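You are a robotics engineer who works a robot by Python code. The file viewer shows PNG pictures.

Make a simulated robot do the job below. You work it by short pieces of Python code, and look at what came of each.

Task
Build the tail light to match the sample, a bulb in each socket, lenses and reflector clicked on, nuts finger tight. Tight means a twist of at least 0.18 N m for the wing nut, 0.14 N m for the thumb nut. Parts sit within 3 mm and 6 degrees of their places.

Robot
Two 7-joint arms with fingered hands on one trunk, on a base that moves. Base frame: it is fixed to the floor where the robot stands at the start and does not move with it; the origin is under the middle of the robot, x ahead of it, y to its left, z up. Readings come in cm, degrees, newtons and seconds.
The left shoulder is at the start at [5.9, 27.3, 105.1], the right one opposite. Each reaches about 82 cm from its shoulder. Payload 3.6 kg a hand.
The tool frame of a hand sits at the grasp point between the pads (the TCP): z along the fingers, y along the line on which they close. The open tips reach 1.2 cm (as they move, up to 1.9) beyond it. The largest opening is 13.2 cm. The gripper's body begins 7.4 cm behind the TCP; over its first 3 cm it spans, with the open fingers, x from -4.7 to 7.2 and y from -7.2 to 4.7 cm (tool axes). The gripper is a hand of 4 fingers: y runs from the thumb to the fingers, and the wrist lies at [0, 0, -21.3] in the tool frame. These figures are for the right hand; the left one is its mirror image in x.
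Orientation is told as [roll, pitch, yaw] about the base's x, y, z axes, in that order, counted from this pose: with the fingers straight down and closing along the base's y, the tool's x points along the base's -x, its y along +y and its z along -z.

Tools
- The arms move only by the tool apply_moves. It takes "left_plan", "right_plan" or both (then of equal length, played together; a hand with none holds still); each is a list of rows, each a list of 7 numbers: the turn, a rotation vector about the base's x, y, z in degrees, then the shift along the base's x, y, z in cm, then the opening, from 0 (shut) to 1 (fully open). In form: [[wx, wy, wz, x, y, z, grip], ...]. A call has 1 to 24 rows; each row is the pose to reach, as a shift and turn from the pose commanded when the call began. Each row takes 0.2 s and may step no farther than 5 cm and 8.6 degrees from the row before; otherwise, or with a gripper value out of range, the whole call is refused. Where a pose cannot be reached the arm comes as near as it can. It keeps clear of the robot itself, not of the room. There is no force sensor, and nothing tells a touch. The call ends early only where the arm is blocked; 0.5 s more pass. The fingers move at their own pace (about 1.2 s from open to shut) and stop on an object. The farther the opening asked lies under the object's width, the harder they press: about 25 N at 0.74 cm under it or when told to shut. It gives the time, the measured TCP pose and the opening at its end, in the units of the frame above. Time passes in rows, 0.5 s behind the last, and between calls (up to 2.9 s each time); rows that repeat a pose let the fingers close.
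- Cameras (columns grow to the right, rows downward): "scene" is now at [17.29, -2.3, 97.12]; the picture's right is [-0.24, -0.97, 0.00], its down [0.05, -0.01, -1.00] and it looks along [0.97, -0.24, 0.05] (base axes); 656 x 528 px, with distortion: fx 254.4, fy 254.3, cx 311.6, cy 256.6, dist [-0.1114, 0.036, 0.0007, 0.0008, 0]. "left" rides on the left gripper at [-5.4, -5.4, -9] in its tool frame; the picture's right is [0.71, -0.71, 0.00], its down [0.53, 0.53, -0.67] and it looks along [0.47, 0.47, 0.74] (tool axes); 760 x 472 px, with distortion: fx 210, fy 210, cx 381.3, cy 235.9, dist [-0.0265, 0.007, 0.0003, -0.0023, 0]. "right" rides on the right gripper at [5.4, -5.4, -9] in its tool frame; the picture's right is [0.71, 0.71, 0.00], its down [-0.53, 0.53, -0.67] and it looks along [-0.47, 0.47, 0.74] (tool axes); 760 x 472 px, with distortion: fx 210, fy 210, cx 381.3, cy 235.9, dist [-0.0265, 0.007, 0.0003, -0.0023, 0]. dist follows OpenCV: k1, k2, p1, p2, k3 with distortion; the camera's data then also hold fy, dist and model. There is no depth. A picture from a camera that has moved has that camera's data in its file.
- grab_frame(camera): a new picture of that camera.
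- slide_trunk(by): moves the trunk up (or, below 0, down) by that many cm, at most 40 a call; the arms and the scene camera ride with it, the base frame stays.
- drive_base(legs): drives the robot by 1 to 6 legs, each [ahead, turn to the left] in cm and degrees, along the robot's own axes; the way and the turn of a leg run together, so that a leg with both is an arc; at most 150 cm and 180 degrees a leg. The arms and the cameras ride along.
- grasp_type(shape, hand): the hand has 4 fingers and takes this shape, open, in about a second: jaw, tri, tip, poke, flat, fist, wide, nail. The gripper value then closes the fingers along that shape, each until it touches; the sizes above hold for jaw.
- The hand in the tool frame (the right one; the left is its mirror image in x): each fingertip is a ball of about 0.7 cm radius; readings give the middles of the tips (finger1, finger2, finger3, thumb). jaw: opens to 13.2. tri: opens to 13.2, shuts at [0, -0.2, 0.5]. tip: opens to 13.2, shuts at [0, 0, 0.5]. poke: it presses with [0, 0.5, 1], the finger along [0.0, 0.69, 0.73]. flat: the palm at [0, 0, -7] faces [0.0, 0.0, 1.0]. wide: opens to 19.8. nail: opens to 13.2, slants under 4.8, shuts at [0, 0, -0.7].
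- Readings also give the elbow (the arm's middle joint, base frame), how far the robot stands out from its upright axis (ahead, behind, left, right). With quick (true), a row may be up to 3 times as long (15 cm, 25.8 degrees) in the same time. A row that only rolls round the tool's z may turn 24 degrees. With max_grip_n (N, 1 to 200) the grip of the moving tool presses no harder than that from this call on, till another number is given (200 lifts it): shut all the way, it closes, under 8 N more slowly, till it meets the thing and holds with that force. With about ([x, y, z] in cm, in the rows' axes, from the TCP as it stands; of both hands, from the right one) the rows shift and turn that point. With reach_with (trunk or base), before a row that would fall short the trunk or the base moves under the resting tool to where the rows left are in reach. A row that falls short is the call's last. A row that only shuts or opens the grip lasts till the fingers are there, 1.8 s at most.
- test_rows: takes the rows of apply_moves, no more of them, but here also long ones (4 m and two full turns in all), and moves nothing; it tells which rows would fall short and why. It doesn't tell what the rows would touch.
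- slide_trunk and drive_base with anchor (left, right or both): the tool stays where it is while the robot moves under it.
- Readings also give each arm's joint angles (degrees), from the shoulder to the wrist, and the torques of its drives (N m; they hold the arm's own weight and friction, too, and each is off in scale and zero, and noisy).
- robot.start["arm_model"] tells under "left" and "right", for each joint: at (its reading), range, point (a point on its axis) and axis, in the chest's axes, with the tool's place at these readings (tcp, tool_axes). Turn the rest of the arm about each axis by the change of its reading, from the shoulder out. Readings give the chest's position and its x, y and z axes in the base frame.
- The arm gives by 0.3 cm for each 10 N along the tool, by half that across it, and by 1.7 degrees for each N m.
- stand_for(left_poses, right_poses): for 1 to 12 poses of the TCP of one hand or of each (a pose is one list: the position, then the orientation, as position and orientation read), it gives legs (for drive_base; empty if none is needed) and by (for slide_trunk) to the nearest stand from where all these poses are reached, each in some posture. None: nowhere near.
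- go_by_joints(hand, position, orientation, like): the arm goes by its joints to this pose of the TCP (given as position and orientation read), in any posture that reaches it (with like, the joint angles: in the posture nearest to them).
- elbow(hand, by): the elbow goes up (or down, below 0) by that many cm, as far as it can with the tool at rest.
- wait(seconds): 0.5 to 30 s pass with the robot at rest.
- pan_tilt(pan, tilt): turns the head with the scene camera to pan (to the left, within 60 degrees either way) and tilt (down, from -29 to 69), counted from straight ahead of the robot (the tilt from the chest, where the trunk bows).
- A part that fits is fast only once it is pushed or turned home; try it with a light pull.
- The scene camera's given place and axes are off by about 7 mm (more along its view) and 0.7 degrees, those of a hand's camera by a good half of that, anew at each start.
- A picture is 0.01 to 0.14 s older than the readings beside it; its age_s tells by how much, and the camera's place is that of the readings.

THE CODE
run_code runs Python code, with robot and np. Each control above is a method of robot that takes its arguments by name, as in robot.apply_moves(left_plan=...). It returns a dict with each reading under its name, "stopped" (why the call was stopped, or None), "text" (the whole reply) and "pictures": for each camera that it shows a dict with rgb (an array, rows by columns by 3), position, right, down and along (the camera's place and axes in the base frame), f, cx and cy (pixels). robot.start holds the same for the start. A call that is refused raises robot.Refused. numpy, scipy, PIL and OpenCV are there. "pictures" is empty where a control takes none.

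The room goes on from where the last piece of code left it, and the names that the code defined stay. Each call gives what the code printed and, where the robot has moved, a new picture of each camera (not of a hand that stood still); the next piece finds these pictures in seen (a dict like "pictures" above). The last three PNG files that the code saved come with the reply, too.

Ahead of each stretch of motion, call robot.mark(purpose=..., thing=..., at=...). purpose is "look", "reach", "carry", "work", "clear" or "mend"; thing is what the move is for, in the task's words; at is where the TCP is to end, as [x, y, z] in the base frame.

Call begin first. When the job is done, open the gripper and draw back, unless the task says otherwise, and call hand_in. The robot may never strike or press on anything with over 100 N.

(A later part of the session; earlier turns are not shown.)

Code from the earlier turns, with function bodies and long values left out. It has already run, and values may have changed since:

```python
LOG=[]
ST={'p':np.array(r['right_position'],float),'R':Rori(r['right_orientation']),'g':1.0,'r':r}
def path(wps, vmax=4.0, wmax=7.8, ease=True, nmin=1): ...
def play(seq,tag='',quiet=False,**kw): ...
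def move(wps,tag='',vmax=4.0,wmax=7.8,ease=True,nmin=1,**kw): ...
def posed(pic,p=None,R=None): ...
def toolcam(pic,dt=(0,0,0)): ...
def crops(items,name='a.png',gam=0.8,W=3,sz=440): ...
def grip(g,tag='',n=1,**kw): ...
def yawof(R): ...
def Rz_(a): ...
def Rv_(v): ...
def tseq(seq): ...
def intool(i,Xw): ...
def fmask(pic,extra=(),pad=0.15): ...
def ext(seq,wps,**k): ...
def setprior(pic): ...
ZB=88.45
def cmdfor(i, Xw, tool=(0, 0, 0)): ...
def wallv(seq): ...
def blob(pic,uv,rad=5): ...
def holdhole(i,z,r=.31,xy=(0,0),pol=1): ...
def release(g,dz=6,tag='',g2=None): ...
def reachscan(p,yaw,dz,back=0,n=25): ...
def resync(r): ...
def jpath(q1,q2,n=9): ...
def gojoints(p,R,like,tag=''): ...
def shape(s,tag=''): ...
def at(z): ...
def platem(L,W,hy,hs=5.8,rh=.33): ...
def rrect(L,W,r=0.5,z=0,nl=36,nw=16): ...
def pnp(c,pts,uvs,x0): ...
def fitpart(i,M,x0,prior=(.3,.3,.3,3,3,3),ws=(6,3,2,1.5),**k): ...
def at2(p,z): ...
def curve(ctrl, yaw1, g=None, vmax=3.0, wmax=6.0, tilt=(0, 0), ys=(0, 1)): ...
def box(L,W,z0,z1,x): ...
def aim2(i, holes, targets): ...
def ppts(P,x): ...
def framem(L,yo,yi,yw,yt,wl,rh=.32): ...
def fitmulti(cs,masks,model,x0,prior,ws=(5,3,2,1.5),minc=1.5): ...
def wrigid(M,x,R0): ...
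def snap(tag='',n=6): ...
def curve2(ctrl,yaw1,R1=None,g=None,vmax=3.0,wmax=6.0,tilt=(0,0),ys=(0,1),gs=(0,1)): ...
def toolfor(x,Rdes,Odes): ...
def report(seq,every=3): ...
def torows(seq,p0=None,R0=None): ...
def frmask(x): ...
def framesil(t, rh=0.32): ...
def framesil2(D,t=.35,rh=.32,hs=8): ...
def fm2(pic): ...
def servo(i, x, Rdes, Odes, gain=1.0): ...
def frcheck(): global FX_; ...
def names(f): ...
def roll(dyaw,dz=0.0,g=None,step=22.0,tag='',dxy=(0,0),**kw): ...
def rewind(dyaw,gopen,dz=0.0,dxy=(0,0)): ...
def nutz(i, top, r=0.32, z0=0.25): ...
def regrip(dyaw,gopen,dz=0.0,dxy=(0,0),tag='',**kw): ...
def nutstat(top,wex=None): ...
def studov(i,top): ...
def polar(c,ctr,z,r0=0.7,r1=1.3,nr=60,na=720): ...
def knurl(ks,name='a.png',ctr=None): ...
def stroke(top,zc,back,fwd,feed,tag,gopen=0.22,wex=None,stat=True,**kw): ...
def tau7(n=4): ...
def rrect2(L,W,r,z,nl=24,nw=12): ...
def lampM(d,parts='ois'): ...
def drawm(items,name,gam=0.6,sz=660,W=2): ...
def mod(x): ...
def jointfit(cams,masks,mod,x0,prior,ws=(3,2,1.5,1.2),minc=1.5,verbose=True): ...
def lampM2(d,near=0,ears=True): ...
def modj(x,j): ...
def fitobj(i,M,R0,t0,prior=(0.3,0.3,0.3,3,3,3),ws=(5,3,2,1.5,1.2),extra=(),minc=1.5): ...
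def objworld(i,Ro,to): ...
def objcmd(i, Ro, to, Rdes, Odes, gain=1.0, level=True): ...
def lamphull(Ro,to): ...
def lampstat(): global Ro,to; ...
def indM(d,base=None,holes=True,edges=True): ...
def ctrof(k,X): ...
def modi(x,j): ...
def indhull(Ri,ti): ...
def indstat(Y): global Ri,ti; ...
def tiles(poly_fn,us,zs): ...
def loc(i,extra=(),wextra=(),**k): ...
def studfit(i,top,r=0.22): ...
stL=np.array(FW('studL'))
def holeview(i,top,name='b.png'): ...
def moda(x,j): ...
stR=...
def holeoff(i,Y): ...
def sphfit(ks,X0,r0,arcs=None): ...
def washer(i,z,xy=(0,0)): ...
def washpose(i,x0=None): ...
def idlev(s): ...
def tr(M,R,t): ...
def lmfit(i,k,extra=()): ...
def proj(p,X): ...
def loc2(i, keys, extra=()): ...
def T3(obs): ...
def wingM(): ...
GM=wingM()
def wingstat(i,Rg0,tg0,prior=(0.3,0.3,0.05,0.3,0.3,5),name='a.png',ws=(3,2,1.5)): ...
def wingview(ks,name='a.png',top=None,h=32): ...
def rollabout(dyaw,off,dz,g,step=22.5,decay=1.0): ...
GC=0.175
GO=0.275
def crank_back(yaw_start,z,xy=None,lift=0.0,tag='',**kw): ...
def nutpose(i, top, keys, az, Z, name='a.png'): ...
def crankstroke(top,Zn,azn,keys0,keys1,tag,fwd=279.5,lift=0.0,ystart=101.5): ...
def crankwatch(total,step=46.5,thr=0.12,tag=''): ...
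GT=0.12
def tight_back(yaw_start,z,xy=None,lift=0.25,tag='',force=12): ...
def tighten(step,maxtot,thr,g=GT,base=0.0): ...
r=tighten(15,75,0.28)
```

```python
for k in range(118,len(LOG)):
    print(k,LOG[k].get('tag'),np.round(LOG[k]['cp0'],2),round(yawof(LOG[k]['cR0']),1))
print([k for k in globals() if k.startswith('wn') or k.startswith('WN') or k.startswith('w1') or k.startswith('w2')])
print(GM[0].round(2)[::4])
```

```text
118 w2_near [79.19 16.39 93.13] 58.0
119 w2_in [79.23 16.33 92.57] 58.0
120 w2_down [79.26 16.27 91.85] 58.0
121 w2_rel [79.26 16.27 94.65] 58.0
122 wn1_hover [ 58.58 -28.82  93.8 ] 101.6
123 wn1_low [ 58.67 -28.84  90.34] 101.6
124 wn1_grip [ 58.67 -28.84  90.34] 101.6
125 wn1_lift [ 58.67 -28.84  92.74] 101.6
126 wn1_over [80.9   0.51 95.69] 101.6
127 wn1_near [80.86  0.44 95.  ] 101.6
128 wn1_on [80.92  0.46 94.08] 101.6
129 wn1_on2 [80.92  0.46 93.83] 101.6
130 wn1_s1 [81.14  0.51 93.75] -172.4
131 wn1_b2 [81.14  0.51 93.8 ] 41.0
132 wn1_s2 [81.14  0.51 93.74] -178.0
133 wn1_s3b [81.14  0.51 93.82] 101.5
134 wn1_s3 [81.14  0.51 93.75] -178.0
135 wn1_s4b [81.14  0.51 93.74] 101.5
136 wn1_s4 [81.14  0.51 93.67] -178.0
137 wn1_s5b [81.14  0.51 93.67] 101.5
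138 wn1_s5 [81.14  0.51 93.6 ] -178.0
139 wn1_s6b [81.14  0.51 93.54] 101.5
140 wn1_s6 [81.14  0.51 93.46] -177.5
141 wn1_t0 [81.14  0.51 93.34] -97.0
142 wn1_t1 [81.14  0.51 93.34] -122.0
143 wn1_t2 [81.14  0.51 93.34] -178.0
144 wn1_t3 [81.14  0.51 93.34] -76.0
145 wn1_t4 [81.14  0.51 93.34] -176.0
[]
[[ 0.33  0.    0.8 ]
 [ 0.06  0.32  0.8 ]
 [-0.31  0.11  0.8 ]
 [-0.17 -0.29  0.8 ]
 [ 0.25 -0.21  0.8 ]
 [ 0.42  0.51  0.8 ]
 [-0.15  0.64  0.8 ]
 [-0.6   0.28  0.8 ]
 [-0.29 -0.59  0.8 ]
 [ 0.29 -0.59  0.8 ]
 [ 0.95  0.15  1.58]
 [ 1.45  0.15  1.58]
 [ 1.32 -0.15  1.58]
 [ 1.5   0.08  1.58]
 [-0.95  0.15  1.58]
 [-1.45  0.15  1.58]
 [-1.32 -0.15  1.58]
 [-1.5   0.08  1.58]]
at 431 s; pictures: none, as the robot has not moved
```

```python
X=np.array([80.9,-38.5,89.2]);cand=[]
for k in range(len(LOG)):
    try:
        c=posed(LOG[k]);D=X-c['position'];L=np.linalg.norm(D);cz=D@c['along']/L
        if cz>0.45:
            uv=proj(c,X).ravel()
            if 10<uv[0]<750 and 10<uv[1]<462 and not fmask(LOG[k])[int(uv[1]),int(uv[0])]: cand.append((round(L,1),k,LOG[k].get('tag'),uv.round()))
    except Exception as e: pass
cand.sort(key=lambda a:a[0]);print(cand[:12])
ks=[c[1] for c in cand[:6]]
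drawm([(k,ctrof(k,X),28,[tr(GM,Rz_(90),[80.9,-38.5,ZB])[0]]) for k in ks],'a.png',W=3,sz=440,gam=0.8)
```

```text
[(np.float64(19.5), 43, 'frame_down', array([ 27., 216.])), (np.float64(19.5), 44, 'frame_pinch', array([ 28., 217.])), (np.float64(20.3), 45, 'frame_lift1', array([ 70., 198.])), (np.float64(22.4), 42, 'frame_hover', array([132., 165.])), (np.float64(23.3), 46, 'frame_lift2', array([184., 194.])), (np.float64(26.1), 3, 'partsA', array([376., 245.])), (np.float64(26.9), 30, 'plate_lift1', array([731., 231.])), (np.float64(27.4), 6, 'sp1_grip', array([609., 303.])), (np.float64(27.8), 23, 'plate_hover', array([721., 214.])), (np.float64(28.4), 5, 'sp1_hover', array([584., 278.])), (np.float64(28.4), 115, 'w2_pinch', array([ 99., 315.])), (np.float64(29.3), 114, 'w2_hover', array([133., 282.]))]
at 431 s; pictures: a.png
```

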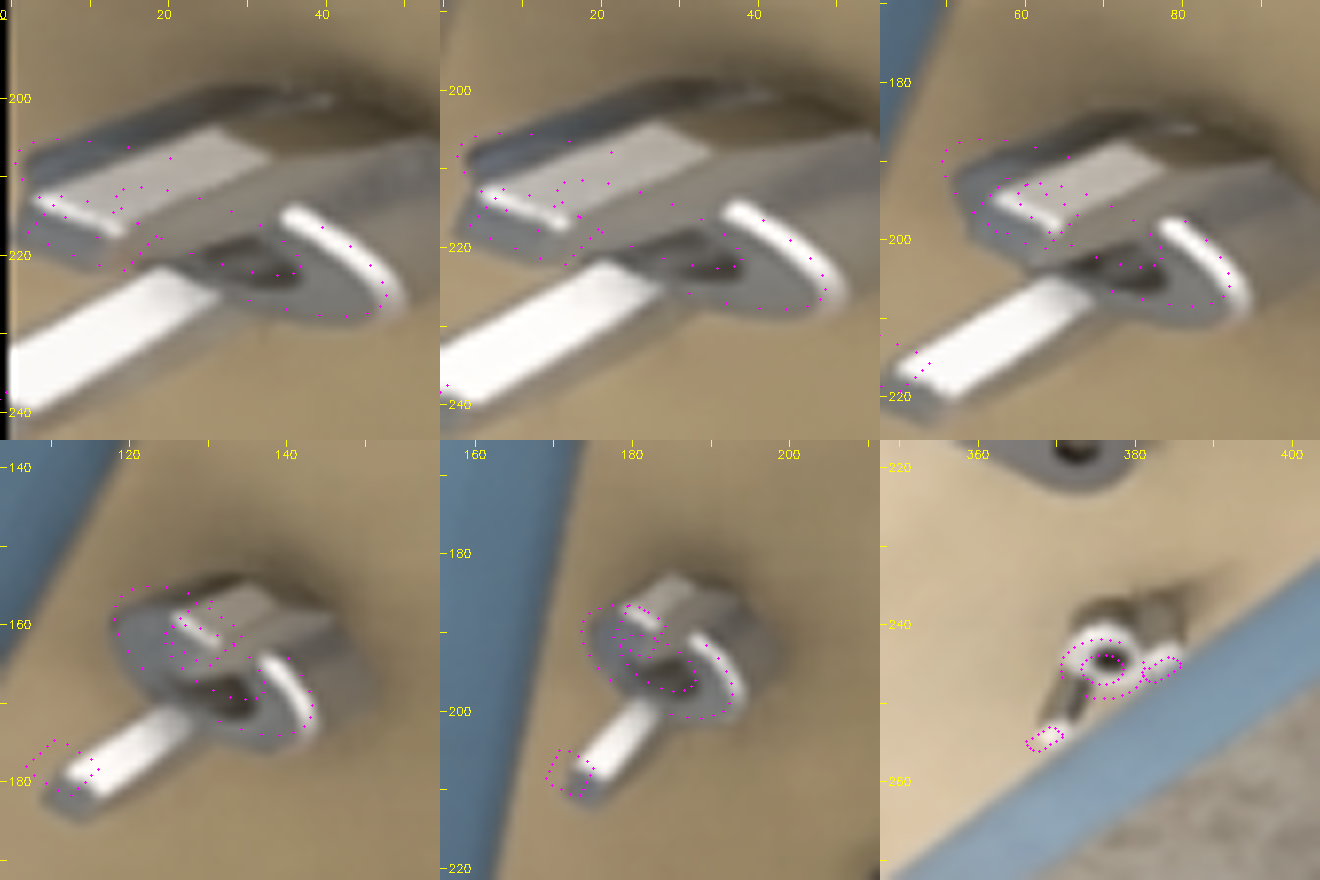

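```python
for k in range(0,122):
    t=LOG[k].get('tag')
    if t and ('grip' in t or 'pinch' in t or 'lift' in t):
        r=LOG[k]['r'];print(k,t,np.round(LOG[k]['cp0'],2),round(yawof(LOG[k]['cR0']),1),r.get('right_shape'),r.get('right_opening'),r['right_fingertips'])
for k in (123,124,125): print(k,LOG[k]['r']['right_fingertips'])
crops([(LOG[k],(381,222),45,[]) for k in (123,125,127)],'b.png',W=3,sz=440,gam=0.7)
```

```text
Traceback (most recent call last):
  File "code215", line 5, in <module>
    r=LOG[k]['r'];print(k,t,np.round(LOG[k]['cp0'],2),round(yawof(LOG[k]['cR0']),1),r.get('right_shape'),r.get('right_opening'),r['right_fingertips'])
                                                                  ~~~~~~^^^^^^^
KeyError: 'cR0'
at 431 s; pictures: none, as the robot has not moved
```

```python
for k in range(0,122):
    t=LOG[k].get('tag')
    if t and ('grip' in t or 'pinch' in t or 'lift' in t):
        r=LOG[k]['r'];print(k,t,np.round(LOG[k].get('cp0',LOG[k]['cp']),2),r.get('right_shape'),r.get('right_opening'),r['right_fingertips'])
for k in (123,124,125): print(k,LOG[k]['r']['right_fingertips'])
crops([(LOG[k],(381,222),45,[]) for k in (123,125,127)],'b.png',W=3,sz=440,gam=0.7)
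```

```text
6 sp1_grip [ 59.68 -42.77  89.65] jaw 2.86 [[2.25, 0.0, 0.48], [-0.02, 2.14, 0.58], [-2.05, 0.05, 0.51], [0.0, -2.15, 0.61]]
7 sp1_lift [ 59.68 -42.77  97.  ] jaw 2.45 [[1.91, -0.01, 0.52], [-0.05, 1.84, 0.49], [-1.8, 0.0, 0.5], [-0.01, -1.84, 0.5]]
14 sp2_grip [ 51.4  -49.05  89.76] jaw 2.78 [[2.1, -0.09, 0.51], [-0.03, 2.1, 0.47], [-2.1, -0.03, 0.5], [0.06, -2.1, 0.59]]
15 sp2_lift [ 51.4  -49.05  96.26] jaw 2.52 [[1.87, 0.01, 0.5], [-0.08, 1.9, 0.48], [-1.83, -0.05, 0.47], [0.02, -1.91, 0.48]]
26 plate_pinch [ 62.83 -23.13  89.34] nail 5.66 [[9.22, -0.02, -0.6], [-0.04, 3.23, -0.53], [-9.25, 0.0, -0.65], [-0.05, -3.29, -0.38]]
28 plate_pinch2 [ 63.48 -23.06  88.85] nail 5.73 [[8.69, 0.06, -0.19], [0.01, 3.17, -0.2], [-8.6, -0.01, -0.02], [0.03, -3.46, -0.22]]
29 plate_pinch3 [ 63.48 -23.06  88.85] nail 5.48 [[8.61, -0.03, -0.19], [-0.04, 3.12, -0.35], [-8.45, -0.02, 0.04], [-0.05, -3.43, -0.27]]
30 plate_lift1 [ 63.48 -23.06  90.75] nail 5.43 [[8.02, -0.01, 0.22], [0.07, 3.35, -0.31], [-7.99, -0.09, 0.33], [-0.01, -3.33, -0.4]]
31 plate_lift2 [ 63.48 -23.06  96.25] nail 5.43 [[8.02, -0.01, 0.22], [0.07, 3.35, -0.31], [-7.99, -0.09, 0.33], [-0.01, -3.33, -0.4]]
33 plate_pinch4 [ 63.28 -22.64  88.87] nail 5.56 [[8.44, 0.04, -0.17], [-0.03, 3.18, -0.3], [-8.56, 0.0, -0.22], [0.06, -3.38, -0.26]]
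34 plate_lift3 [ 63.28 -22.64  95.87] nail 3.95 [[9.5, -0.03, -0.85], [0.09, 2.64, -0.69], [-9.57, -0.08, -0.94], [-0.04, -2.65, -0.71]]
35 plate_pinch5 [ 63.33 -22.98  88.83] nail 5.67 [[8.49, -0.03, -0.14], [0.0, 3.34, -0.14], [-8.6, 0.01, -0.07], [0.05, -3.16, -0.35]]
36 plate_lift4 [ 63.33 -22.98  90.13] nail 5.53 [[8.56, 0.03, -0.22], [0.01, 3.36, -0.32], [-8.81, 0.0, -0.32], [0.02, -3.32, -0.26]]
44 frame_pinch [ 71.43 -52.33  88.36] nail 2.22 [[9.59, 0.06, -1.02], [-0.07, 1.52, -0.64], [-9.61, -0.05, -0.99], [-0.02, -1.67, -0.64]]
45 frame_lift1 [ 71.43 -52.33  90.16] nail 1.52 [[8.76, -0.08, -0.17], [0.06, 1.31, -0.73], [-8.75, 0.08, -0.21], [-0.02, -1.44, -0.74]]
46 frame_lift2 [ 70.93 -50.83  95.16] nail 1.52 [[8.76, -0.08, -0.17], [0.06, 1.31, -0.73], [-8.75, 0.08, -0.21], [-0.02, -1.44, -0.74]]
53 th1_grip [ 71.5  -29.56  89.92] jaw 1.72 [[1.53, 0.05, 0.54], [-0.04, 1.48, 0.52], [-1.46, -0.02, 0.57], [0.05, -1.39, 0.5]]
71 th2_grip [ 51.9  -56.13  89.86] jaw 1.76 [[1.54, 0.03, 0.41], [0.17, 1.51, 0.58], [-1.42, 0.01, 0.44], [0.01, -1.47, 0.57]]
82 lamp_grip [ 58.11 -34.75  90.23] jaw 7.97 [[4.65, -0.01, 0.54], [-0.01, 4.57, 0.5], [-4.46, -0.04, 0.5], [0.0, -4.83, 0.5]]
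89 indB_grip [ 71.49 -36.32  90.1 ] jaw 4.52 [[2.94, -0.03, 0.5], [0.02, 2.78, 0.55], [-2.89, 0.05, 0.52], [0.0, -3.0, 0.45]]
96 indA_grip [ 48.62 -24.61  90.17] jaw 4.38 [[2.72, -0.02, 0.58], [0.06, 2.88, 0.6], [-3.09, -0.02, 0.54], [0.0, -2.85, 0.49]]
97 indA_lift [ 48.92 -24.61  92.77] jaw 4.36 [[2.72, -0.02, 0.58], [0.01, 2.74, 0.55], [-3.0, 0.02, 0.44], [0.0, -2.87, 0.5]]
106 w1_pinch [ 49.86 -41.    88.46] nail 2.12 [[9.61, 0.06, -1.03], [0.0, 1.7, -0.72], [-9.58, 0.02, -0.94], [-0.03, -1.72, -0.66]]
107 w1_pinch2 [ 49.86 -41.    88.46] nail 1.73 [[9.41, -0.05, -0.65], [-0.01, 1.52, -0.7], [-9.41, 0.04, -0.86], [0.05, -1.54, -0.68]]
108 w1_lift [ 49.86 -41.    91.86] nail 1.6 [[8.45, 0.06, -0.03], [-0.01, 1.52, -0.7], [-8.34, 0.0, 0.04], [0.05, -1.54, -0.68]]
115 w2_pinch [ 67.22 -57.78  88.42] nail 1.69 [[9.52, 0.01, -0.86], [0.03, 1.5, -0.79], [-9.48, 0.03, -0.84], [-0.05, -1.52, -0.69]]
116 w2_lift [ 67.22 -57.78  91.82] nail 1.62 [[8.24, 0.02, 0.04], [0.03, 1.5, -0.79], [-8.52, 0.0, -0.12], [-0.05, -1.52, -0.69]]
123 [[2.88, 0.03, 0.65], [0.02, 2.75, 0.64], [-2.65, -0.02, 0.58], [0.01, -3.0, 0.55]]
124 [[0.46, 0.01, -0.21], [0.04, 1.67, 0.33], [-0.44, -0.02, -0.27], [-0.05, -2.0, 0.38]]
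125 [[0.43, -0.04, -0.06], [-0.04, 1.69, 0.39], [-0.42, 0.04, -0.11], [-0.01, -2.16, 0.38]]
at 431 s; pictures: b.png
```

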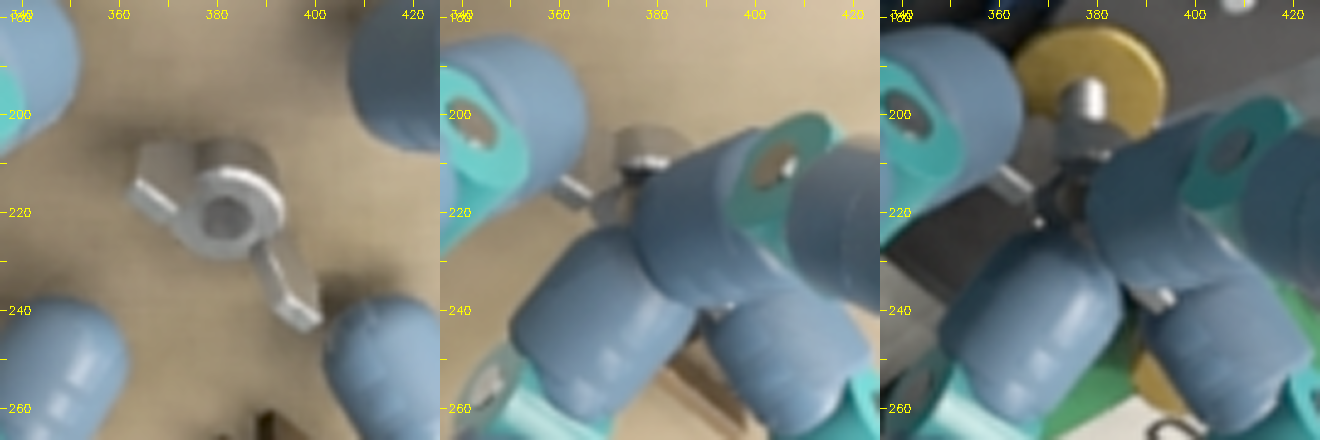

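```python
W2=np.array([80.8,-38.5])
S0=dict(ST)
p0=ST['p'].copy()
ST['p']=p0+[0,0,0.6];ST['g']=GO
for name,ctrl,dy in [('near',[(p0[0],p0[1],100),(52,0,100),(48,-45,99),(W2[0],W2[1],98),(W2[0],W2[1],93.6)],221),
                     ('direct',[(p0[0],p0[1],100),(82,-20,99),(W2[0],W2[1],98),(W2[0],W2[1],93.6)],41),
                     ('direct2',[(p0[0],p0[1],100),(82,-20,99),(W2[0],W2[1],98),(W2[0],W2[1],93.6)],131)]:
    seq=curve2(ctrl,dy,g=0.33,vmax=3.5,wmax=8.2)
    ST['p']=p0;ST['g']=S0['g']
    print(name);report(seq,3)
    ST['p']=p0+[0,0,0.6];ST['g']=GO
ST['p']=p0;ST['g']=S0['g']
```

```text
near
right hand would fall short: row 13 (row 13: joint 3, 7 at its end (1 is at the shoulder); short by 2.0 cm and 5.0 degrees; another posture of the arm reaches the last pose; with reach_with the robot looks for a place from which the rows are in reach)
rows 28 test False maxstep [37.  2. 32.  6. 16.  2.  5.] wall [50.  48.1] ikerr 0.05
[[  46.   95. -116.   84.  130.  -23.  140.    0.   72.   -9.  142.]
 [  52.  101. -120.   97.  109.  -22.  135.    0.   72.  -11.  145.]
 [  54.  108. -123.  115.   75.  -21.  144.    0.   72.  -14.  147.]
 [  48.  112. -127.  129.   33.  -22.  156.    0.   72.  -16.  148.]
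 [  40.  111. -137.  135.  -14.  -25.  170.    0.   72.  -16.  148.]
 [ -19.  107.  -93.  131.  -45.  -31.  172.    0.   72.  -18.  146.]
 [ -26.  103.  -97.  117.  -71.  -33.  170.    0.   72.  -20.  144.]
 [ -28.   98.  -98.  100.  -92.  -34.  170.    0.   72.  -21.  142.]
 [ -26.   93.  -99.   83. -109.  -36.  167.    0.   72.  -22.  140.]
 [ -25.   89.  -98.   74. -115.  -36.  156.    0.   72.  -23.  137.]]
direct
right hand would fall short: row 6, 7, 8, 9, 10, 11, 12, 13, 14 (row 6: joint 3, 5 at its end (1 is at the shoulder); short by 1.0 cm and 1.0 degrees; another posture of the arm reaches the last pose; with reach_with the robot looks for a place from which the rows are in reach)
rows 14 test False maxstep [112.  22. 120.  19.  14.  15.  18.] wall [50.1 48.2] ikerr 5.03
[[  47.   97. -117.   86.  129.  -23.  141.    0.   72.  -10.  143.]
 [  38.  108. -116.   95.  140.  -17.  113.    0.   72.  -15.  146.]
 [  56.  112. -147.   97.  164.  -11.   76.    1.   72.  -17.  148.]
 [  46.  112. -147.  100.  164.   -6.   66.    5.   71.  -17.  148.]
 [ -66.   79.  -25.   69.  164.  -28.   36.    2.   69.  -31.  140.]
 [ -66.   76.  -24.   68.  164.  -26.   30.    1.   68.  -33.  139.]]
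direct2
right hand would fall short: row 8, 9, 10, 11, 12, 13, 14, 15, 16, 17, 18 (row 8: joint 3, 5 at its end (1 is at the shoulder); short by 1.2 cm and 3.0 degrees; another posture of the arm reaches the last pose; with reach_with the robot looks for a place from which the rows are in reach)
rows 18 test False maxstep [112.  22. 120.  20.  15.  15.  24.] wall [50.1 48.2] ikerr 5.27
[[  46.   95. -116.   84.  130.  -23.  139.    0.   72.   -9.  142.]
 [  41.  104. -114.   91.  129.  -22.  114.    0.   72.  -13.  145.]
 [  29.  109. -113.   96.  155.  -15.   59.    0.   72.  -15.  147.]
 [  52.  113. -147.   98.  164.  -10.   21.    3.   71.  -17.  148.]
 [ -66.   90.  -27.   80.  164.  -22.  -12.    3.   71.  -26.  143.]
 [ -66.   79.  -25.   69.  164.  -28.  -46.    2.   69.  -31.  140.]
 [ -66.   76.  -24.   68.  164.  -26.  -60.    1.   68.  -33.  139.]]
at 431 s; pictures: scene
```

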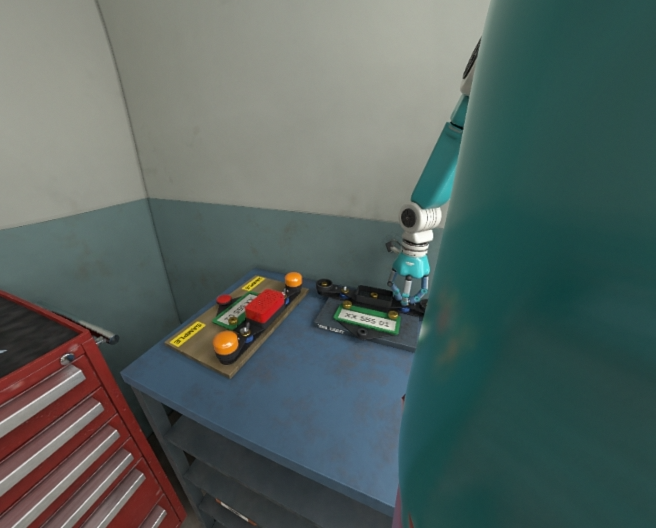

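```python
ST['p']=p0+[0,0,0.6];ST['g']=GO
seq=curve2([(p0[0],p0[1],101),(56,2,99),(50,-45,99),(W2[0],W2[1],98),(W2[0],W2[1],93.4)],311,g=0.33,vmax=3.5,wmax=8.3)
ST['p']=p0;ST['g']=S0['g']
seq=[(p0+[0,0,0.6],ST['R'].copy(),GO)]+seq
report(seq,3)
print(np.array([np.r_[s[0],yawof(s[1])] for s in seq]).round(1)[[0,1,2,3,4,5,6,8,10,15,20,25,30,33,35,37,-1]])
```

```text
rows 40 test True maxstep [ 3.  2.  3.  4. 13.  3.  7.] wall [50.5 48.2] ikerr 0.01
[[  45.   94. -117.   83.  132.  -22.  142.    0.   72.   -9.  141.]
 [  47.   98. -116.   88.  123.  -23.  129.    0.   72.  -10.  143.]
 [  50.  103. -117.   98.  107.  -23.  120.    0.   72.  -12.  145.]
 [  51.  107. -118.  110.   86.  -22.  116.    0.   72.  -13.  147.]
 [  48.  111. -120.  121.   61.  -20.  115.    0.   72.  -15.  148.]
 [  44.  113. -125.  129.   29.  -20.  118.    0.   71.  -16.  148.]
 [  39.  112. -133.  132.   -8.  -21.  124.    0.   71.  -17.  148.]
 [  32.  109. -141.  130.  -42.  -26.  129.    0.   72.  -16.  147.]
 [  24.  103. -145.  122.  -63.  -34.  125.    0.   72.  -16.  144.]
 [  17.   97. -147.  112.  -76.  -41.  115.    0.   73.  -16.  141.]
 [  12.   92. -147.  100.  -83.  -46.  104.    0.   73.  -16.  139.]
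 [   8.   88. -147.   88.  -89.  -49.   92.    0.   73.  -17.  136.]
 [   5.   84. -147.   78.  -92.  -51.   77.    0.   72.  -17.  134.]
 [   4.   81. -146.   73.  -92.  -52.   60.    0.   72.  -17.  132.]]
[[  81.1    0.5   93.9 -176. ]
 [  81.1    0.5   94.4 -171.9]
 [  80.8    0.5   95.2 -163.7]
 [  80.2    0.4   95.9 -155.5]
 [  79.3    0.3   96.5 -147.4]
 [  78.3    0.    97.  -139.2]
 [  77.2   -0.4   97.5 -131. ]
 [  74.5   -1.7   98.1 -114.6]
 [  71.8   -3.7   98.6  -98.2]
 [  65.8  -11.5   99.   -57.3]
 [  63.5  -21.6   98.8  -16.4]
 [  65.8  -30.9   98.1   24.5]
 [  71.9  -36.9   97.    65.4]
 [  76.2  -38.4   96.1   90. ]
 [  78.7  -38.6   95.2  106.4]
 [  80.4  -38.6   94.3  122.7]
 [  80.8  -38.5   93.4  135. ]]
at 431 s; pictures: scene
```

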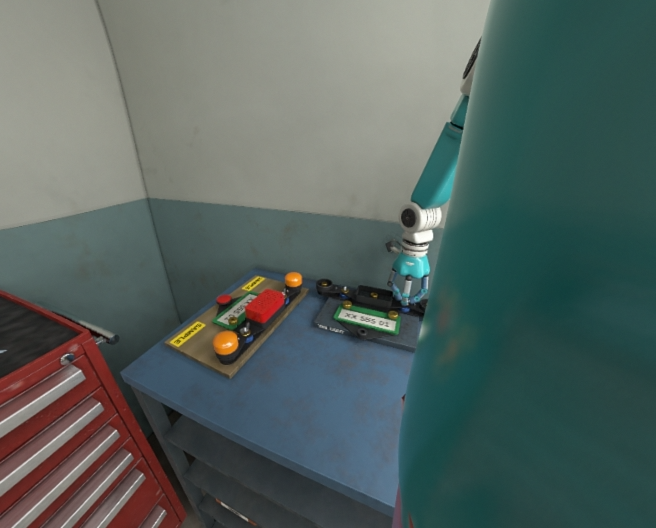

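```python
robot.mark(purpose='clear',thing='first wing nut',at=[float(v) for v in seq[3][0].round(1)])
r=play(seq[:4],'wn1_rel',max_grip_n=4)
robot.mark(purpose='reach',thing='second wing nut',at=[80.8,-38.5,89.8])
r=play(seq[4:],'wn2_hover')
i=len(LOG)-1
c=posed(LOG[i])
def md(x,j): return tr(GM,Rz_(x[2]),np.r_[x[0],x[1],ZB+x[3]])
x,sd=jointfit([c],[fmask(LOG[i],pad=-0.1)],md,[80.8,-38.5,90,0],[0.3,0.3,8,0.05],ws=(6,4,3,2,1.5));print(x,sd)
crops([(LOG[i],ctrof(i,[80.8,-38.5,89.2]),30,[proj(c,md(x,0)[0])]),(LOG[i-1],ctrof(i-1,stR),60,[])],'a.png',W=2,sz=660)
```

```text
t 431.9 stop None pos [80.16, 0.34, 96.17] ori [0.2, 0.0, -155.4] open 3.59 jaw
   q [51.5, 98.9, -120.5, 89.4, 123.2, -23.1, 129.1] tau [4.35, 9.97, 2.12, -1.52, 0.03, -0.09, 0.03] elb [72.04, -10.05, 143.57] chest [13.19, -16.23, 138.85]
   err [-0.01 -0.1   0.27] [-0.18 -0.08  0.14] pic 146
t 439.9 stop None pos [80.78, -38.47, 93.78] ori [-0.1, 0.2, 135.0] open 4.27 jaw
   q [-9.3, 86.9, -122.9, 73.4, -103.8, -43.3, 61.4] tau [-4.71, 14.78, -3.36, -0.79, 0.12, 0.04, -0.05] elb [72.42, -19.73, 135.77] chest [13.22, -16.35, 139.23]
   err [-0.02  0.03  0.38] [-0.07 -0.21  0.  ] pic 148
  mad/inl/n [(0.24, 0.72, 72)]
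[ 80.86 -38.33  94.44  -0.01] [0.03 0.01 0.34 0.05]
at 440 s; pictures: scene, right, a.png
```

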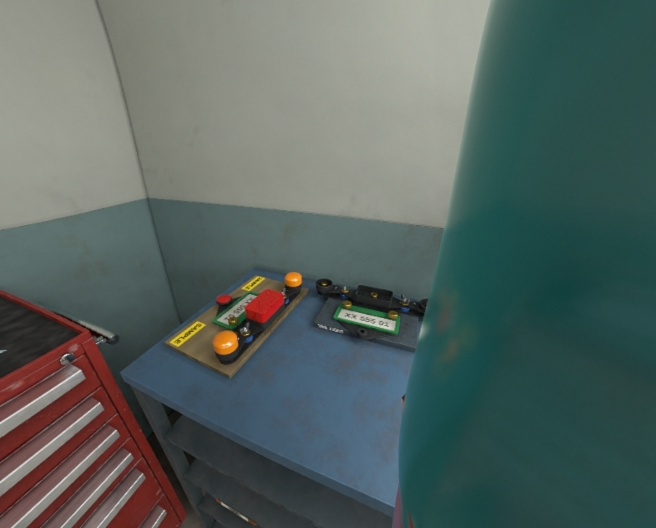

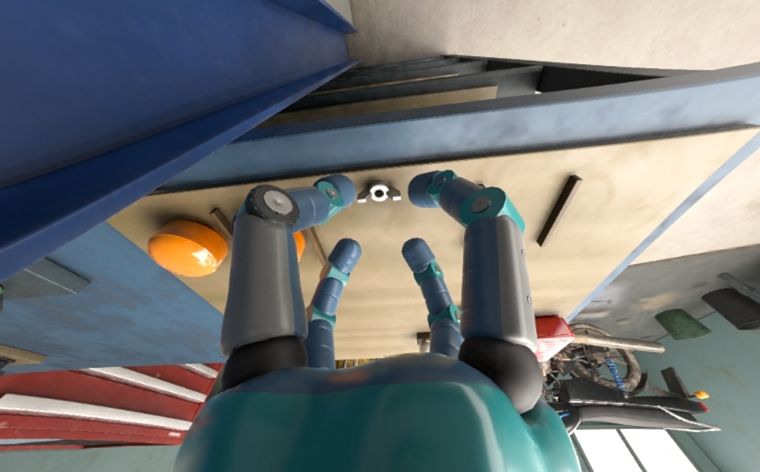

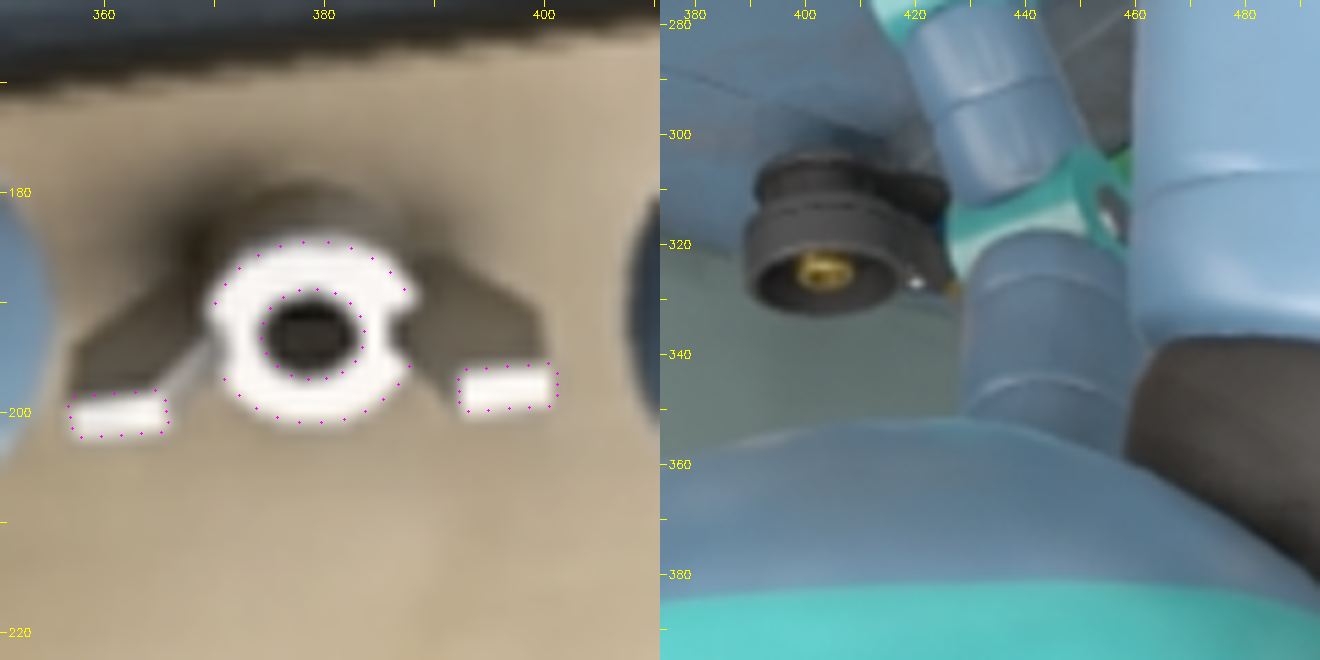

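```python
print(LOG[i]['ep']-LOG[i]['cp0'])
p=cmdfor(i,[x[0],x[1],ZB],(0,0,1.35));p[2]=89.80;print(p)
R=Rz_(4.4)@ST['R']
seq=path([(p+[0,0,1.6],R,0.22),(p,R,0.19)],vmax=1.0)
r=play(seq,'wn2_low')
i=len(LOG)-1
c=toolcam(LOG[i])
Rg=LOG[i]['eR'].T@Rz_(94.4);tg=intool(i,[x[0],x[1],ZB]);print(tg)
Rg,tg=wingstat(i,Rg,tg,prior=(0.2,0.2,0.1,0.3,0.3,5));print(r['right_fingertips'])
```

```text
[0.04 0.03 0.03]
[ 80.82 -38.36  89.8 ]
t 441.3 stop None pos [80.79, -38.45, 90.01] ori [0.0, 0.0, 139.5] open 2.7 jaw
   q [-10.2, 80.9, -121.6, 66.6, -103.3, -42.2, 59.7] tau [-4.86, 14.54, -3.1, -0.68, 0.13, -0.04, -0.09] elb [71.6, -20.43, 132.34] chest [13.22, -16.36, 139.23]
   err [-0.03 -0.09  0.21] [0.  0.  0.1] pic 149
[-0.03 -0.06  1.35]
  mad/inl/n [(0.3, 0.88, 42)]
  wing t [-0.1  -0.03  1.43] angle to fingers 43.9 tilt [-0.  0.] sd [0.05 0.04 0.07 0.3  0.29 0.97]
[[1.61, -0.02, 0.27], [-0.02, 1.58, 0.3], [-1.58, -0.02, 0.29], [-0.03, -1.65, 0.44]]
at 441 s; pictures: scene, right, a.png
```

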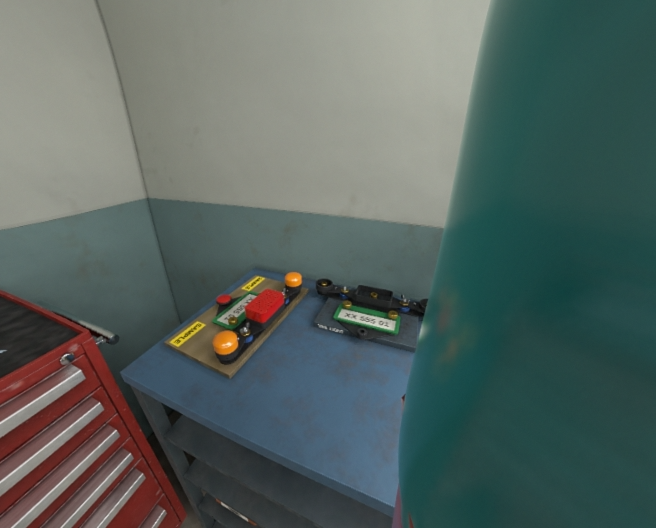

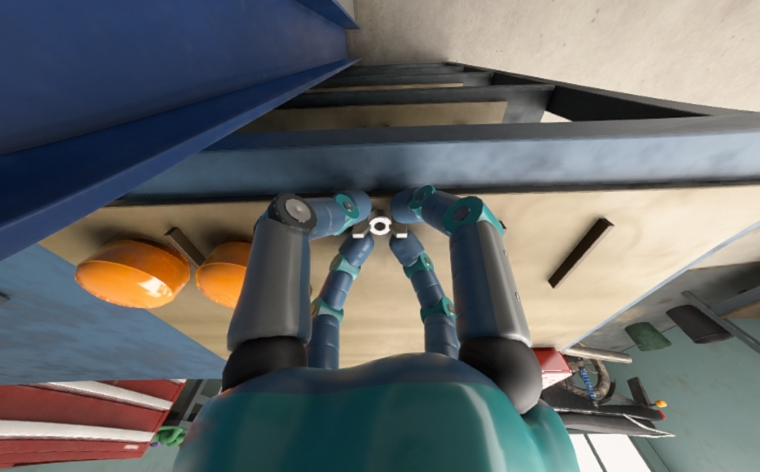

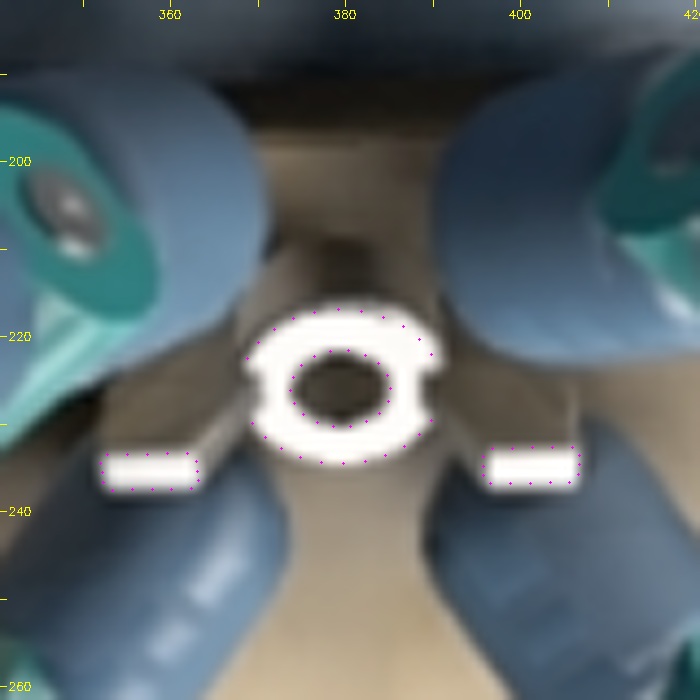

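```python
r=grip(0.0,'wn2_grip',max_grip_n=4);print(r['right_fingertips'])
robot.mark(purpose='carry',thing='second wing nut',at=[79.4,16.4,93.6])
r=move([(ST['p']+[0,0,2.4],None,None)],'wn2_lift',vmax=0.9);print(r['right_fingertips'])
i=len(LOG)-1
Rg,tg=wingstat(i,Rg,tg,prior=(0.2,0.2,0.2,3,3,5),name=None)
crops([(LOG[k],(381,222),40,[proj(toolcam(LOG[k]),GM[0]@Rg.T+tg)]) for k in (i-1,i)],'a.png',W=2,sz=660,gam=0.8)
```

```text
t 442.7 stop None pos [80.79, -38.45, 90.05] ori [0.0, 0.0, 139.5] open 1.02 jaw
   q [-10.2, 80.9, -121.6, 66.6, -103.3, -42.1, 59.6] tau [-4.31, 13.78, -3.3, -0.87, 0.02, -0.08, -0.04] elb [71.6, -20.43, 132.34] chest [13.21, -16.35, 139.23]
   err [-0.03 -0.09  0.25] [0.  0.  0.1] pic 150
[[1.17, 0.02, 0.51], [-0.03, 1.21, 0.49], [-1.3, -0.06, 0.46], [-0.01, -1.12, 0.52]]
t 444.0 stop None pos [80.79, -38.49, 92.57] ori [0.1, 0.0, 139.5] open 0.98 jaw
   q [-9.6, 85.3, -121.9, 71.6, -103.9, -42.4, 57.8] tau [-3.92, 14.07, -3.7, -1.15, -0.03, -0.12, 0.02] elb [71.99, -20.31, 134.44] chest [13.22, -16.35, 139.23]
   err [-0.03 -0.13  0.37] [-0.08  0.07  0.1 ] pic 151
[[1.17, 0.02, 0.51], [-0.05, 1.33, 0.5], [-1.31, 0.01, 0.69], [-0.07, -1.01, 0.53]]
  mad/inl/n [(0.12, 1.0, 14)]
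  wing t [0.04 0.05 1.49] angle to fingers 44.3 tilt [-11.7   0.9] sd [0.13 0.12 0.19 2.53 2.49 4.99]
at 444 s; pictures: scene, right, a.png
```

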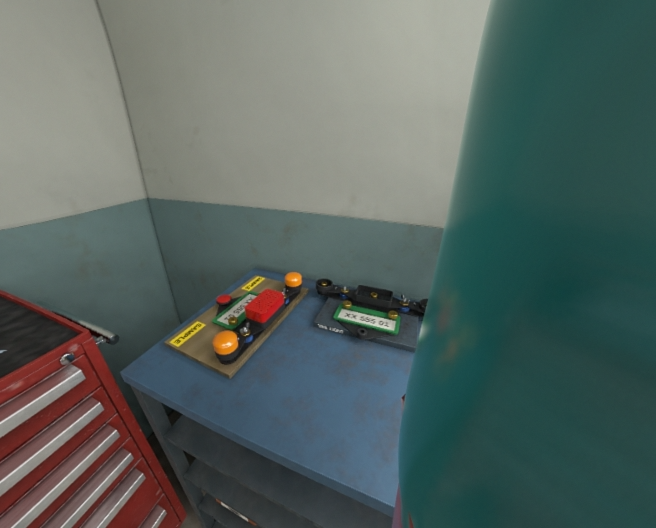

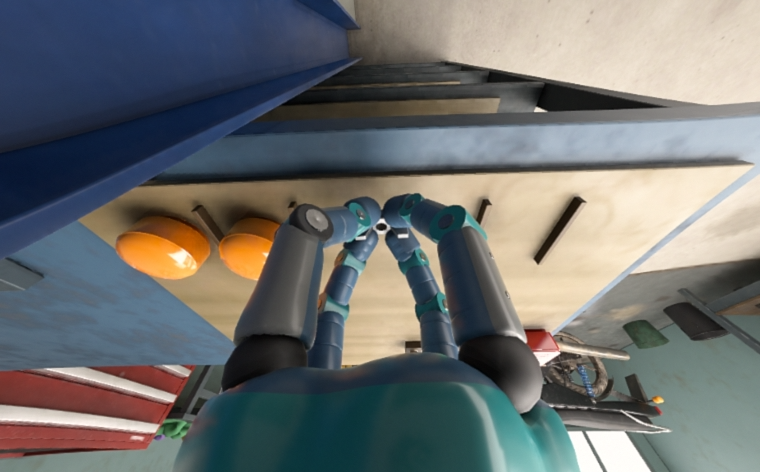

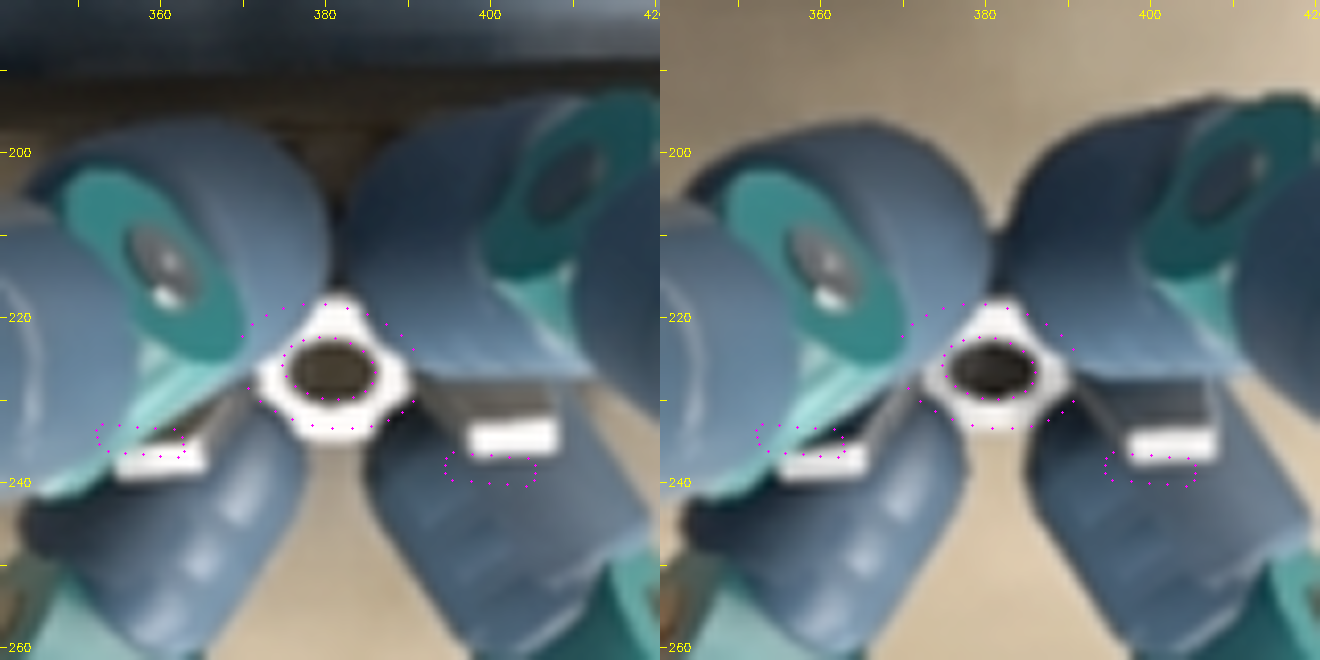

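```python
sel=(np.hypot(GM[0][:,0],GM[0][:,1])<0.4)|(GM[0][:,2]>1.5)
GM2=(GM[0][sel],GM[1][sel])
def wing2(i,R0,t0,prior=(0.15,0.15,0.08,2,2,5),name='a.png',top=None):
    c=toolcam(LOG[i])
    def md(x,j): return tr(GM2,Rv_(x[3:6])@R0,x[:3])
    x,sd=jointfit([c],[None],md,np.r_[t0,0,0,0],prior,ws=(2.5,2,1.5,1.2))
    R=Rv_(x[3:6])@R0
    print('  wing t',x[:3].round(3),'ang %.1f'%np.degrees(np.arctan2(R[1,0],R[0,0])),'tilt',np.degrees(R[:2,2]).round(1),'sd',sd.round(2))
    if name: crops([(LOG[i],(381,218),36,[proj(c,md(x,0)[0])]+([studov(i,top)] if top is not None else []))],name,W=1,sz=700,gam=0.8)
    return R,x[:3].copy()
R0=LOG[149]['eR'].T@Rz_(94.4)
Ra,ta=wing2(149,R0,[-0.08,-0.04,1.4],name=None)
Rb,tb=wing2(150,Ra,ta+[0.06,0.04,0],name=None)
Rg,tg=wing2(151,Rb,tb)
zt=stL[2]+tg[2]+1.1
p0=ST['p'].copy()
seq=curve2([(p0[0],p0[1],99),(48,-45,99),(54,10,100),(stL[0],stL[1],100),(stL[0],stL[1],zt)],101.5-yawof(ST['R']),vmax=3.6,wmax=8.3)
report(seq,3)
print(np.array([np.r_[s[0],yawof(s[1])] for s in seq]).round(1))
```

```text
mad/inl/n [(0.22, 0.96, 50)]
  wing t [-0.13 -0.07  1.42] ang -133.0 tilt [1.4 2.3] sd [0.04 0.05 0.05 1.66 1.6  1.4 ]
  mad/inl/n [(0.18, 0.94, 50)]
  wing t [-0.12  0.07  1.53] ang -138.6 tilt [-1.   3.2] sd [0.04 0.03 0.04 1.09 1.19 1.31]
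  mad/inl/n [(0.17, 0.84, 50)]
  wing t [-0.18  0.11  1.59] ang -136.7 tilt [-1.1  4.6] sd [0.04 0.04 0.04 1.46 1.44 1.44]
rows 22 test True maxstep [ 5.  5.  3. 12. 17.  2. 12.] wall [50.7 48.2] ikerr 0.01
[[  -9.   88. -122.   76. -103.  -42.   57.    0.   72.  -20.  136.]
 [  -8.   99. -119.  105.  -85.  -36.   33.    0.   73.  -19.  142.]
 [   1.  107. -116.  126.  -55.  -30.    6.    0.   72.  -17.  146.]
 [  15.  111. -109.  136.   -8.  -26.  -28.    0.   72.  -16.  148.]
 [  28.  109.  -99.  132.   40.  -29.  -60.    0.   72.  -15.  147.]
 [  39.  102.  -94.  117.   73.  -35.  -83.    0.   72.  -12.  145.]
 [  44.   93.  -91.   93.   96.  -41. -103.    0.   72.   -7.  141.]
 [  42.   80.  -88.   65.  111.  -46. -118.    0.   71.   -3.  136.]]
[[ 80.1 -38.5  93.8 137.5]
 [ 77.  -38.3  95.5 134.7]
 [ 73.8 -37.4  96.6 132.5]
 [ 70.7 -35.7  97.3 130.5]
 [ 68.1 -33.4  97.8 128.7]
 [ 65.9 -30.7  98.2 127.1]
 [ 64.2 -27.5  98.5 125.5]
 [ 63.  -24.2  98.8 124. ]
 [ 62.3 -20.7  99.  122.6]
 [ 61.9 -17.2  99.1 121.2]
 [ 62.  -13.7  99.2 119.9]
 [ 62.3 -10.1  99.2 118.7]
 [ 63.   -6.6  99.3 117.4]
 [ 64.   -3.2  99.3 116.1]
 [ 65.2   0.1  99.2 114.8]
 [ 66.7   3.3  99.1 113.5]
 [ 68.5   6.4  99.  112. ]
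 [ 70.6   9.3  98.7 110.5]
 [ 72.9  11.9  98.4 108.9]
 [ 75.5  14.2  97.9 106.9]
 [ 78.4  16.   96.8 104. ]
 [ 79.4  16.4  95.5 101.5]]
at 444 s; pictures: scene, a.png
```

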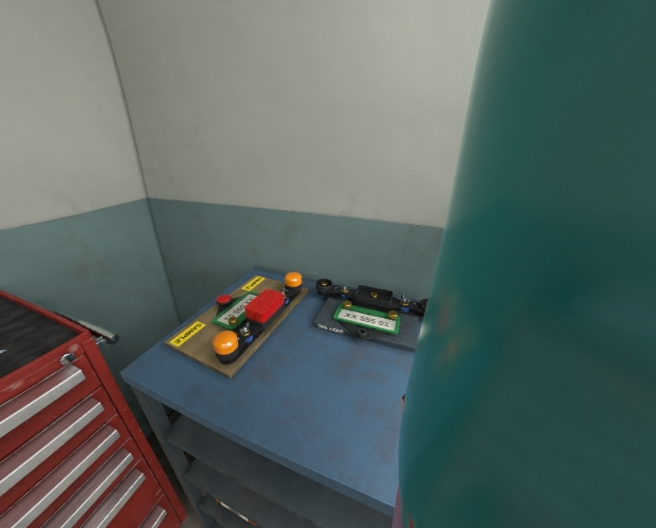

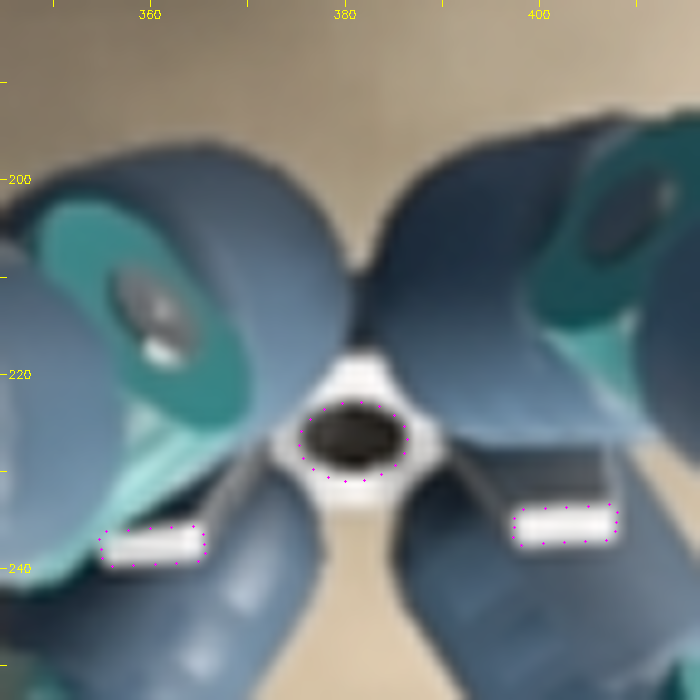

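```python
Ra,ta=wing2(149,R0,[-0.08,-0.04,1.38],prior=(0.15,0.15,0.02,0.2,0.2,5),name=None)
Rb,tb=wing2(150,Ra,ta+[0.06,0.04,0.02],prior=(0.15,0.15,0.02,0.5,0.5,5),name=None)
Rg,tg=wing2(151,Rb,tb,prior=(0.15,0.15,0.02,1,1,5),name=None)
R1=Rz_(101.5-yawof(ST['R']))@ST['R']
pe=np.r_[stL[:2],stL[2]+1.0]-R1@tg
print(pe)
seq=curve2([(p0[0],p0[1],99),(48,-45,99),(54,10,100),(pe[0],pe[1],100),pe],101.5-yawof(ST['R']),vmax=3.4,wmax=8.3)
print(len(seq),tseq(seq))
r=play(seq,'wn2_over');print(r['right_fingertips'])
i=len(LOG)-1
NH=[np.array([(1.7*np.cos(t),1.7*np.sin(t),z) for t in np.arange(12)*np.pi/6 for z in (-0.3,1.5)])]
loc2(i,['L','N1','B'],NH)
Rg,tg=wing2(i,Rg,tg,prior=(0.1,0.1,0.02,1,1,5),top=stL)
print('stud in tool',intool(i,stL))
```

```text
mad/inl/n [(0.24, 0.92, 50)]
  wing t [-0.08 -0.04  1.39] ang -135.4 tilt [-0. -0.] sd [0.02 0.02 0.02 0.2  0.2  0.45]
  mad/inl/n [(0.14, 0.8, 50)]
  wing t [-0.13  0.14  1.51] ang -139.7 tilt [-0.1  0.2] sd [0.03 0.03 0.04 0.61 0.49 0.58]
  mad/inl/n [(0.13, 0.88, 48)]
  wing t [-0.19  0.11  1.57] ang -136.0 tilt [-0.1  4.3] sd [0.03 0.04 0.04 1.49 0.9  1.23]
[79.53 16.25 95.38]
23 True
t 449.1 stop None pos [79.45, 16.3, 95.78] ori [0.1, 0.1, 101.6] open 0.83 jaw
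   q [40.1, 81.2, -84.1, 65.7, 109.5, -47.4, -117.4] tau [7.06, 12.15, 3.34, -1.5, -0.08, 0.03, -0.05] elb [70.87, -3.88, 135.71] chest [13.19, -16.24, 139.25]
   err [-0.08  0.05  0.4 ] [-0.12  0.08  0.1 ] pic 152
[[0.78, -0.06, 0.29], [-0.01, 0.7, 0.27], [-1.04, -0.06, 0.38], [0.04, -0.77, 0.46]]
 pic 152 wn2_over [ 0.02  0.04  0.05  0.    0.09 -0.14] sd [0.02 0.03 0.04] 91 mad 0.34
  loc2 shift [-0.01  0.08 -0.04] sd [0.   0.   0.01] ep-cmd [-0.02  0.19  0.1 ]
  mad/inl/n [(0.57, 0.5, 30)]
  wing t [-0.14  0.11  1.57] ang -133.7 tilt [-1.2  4.6] sd [0.03 0.02 0.02 0.93 1.58 1.35]
stud in tool [0.   0.12 2.68]
at 449 s; pictures: scene, right, a.png
```

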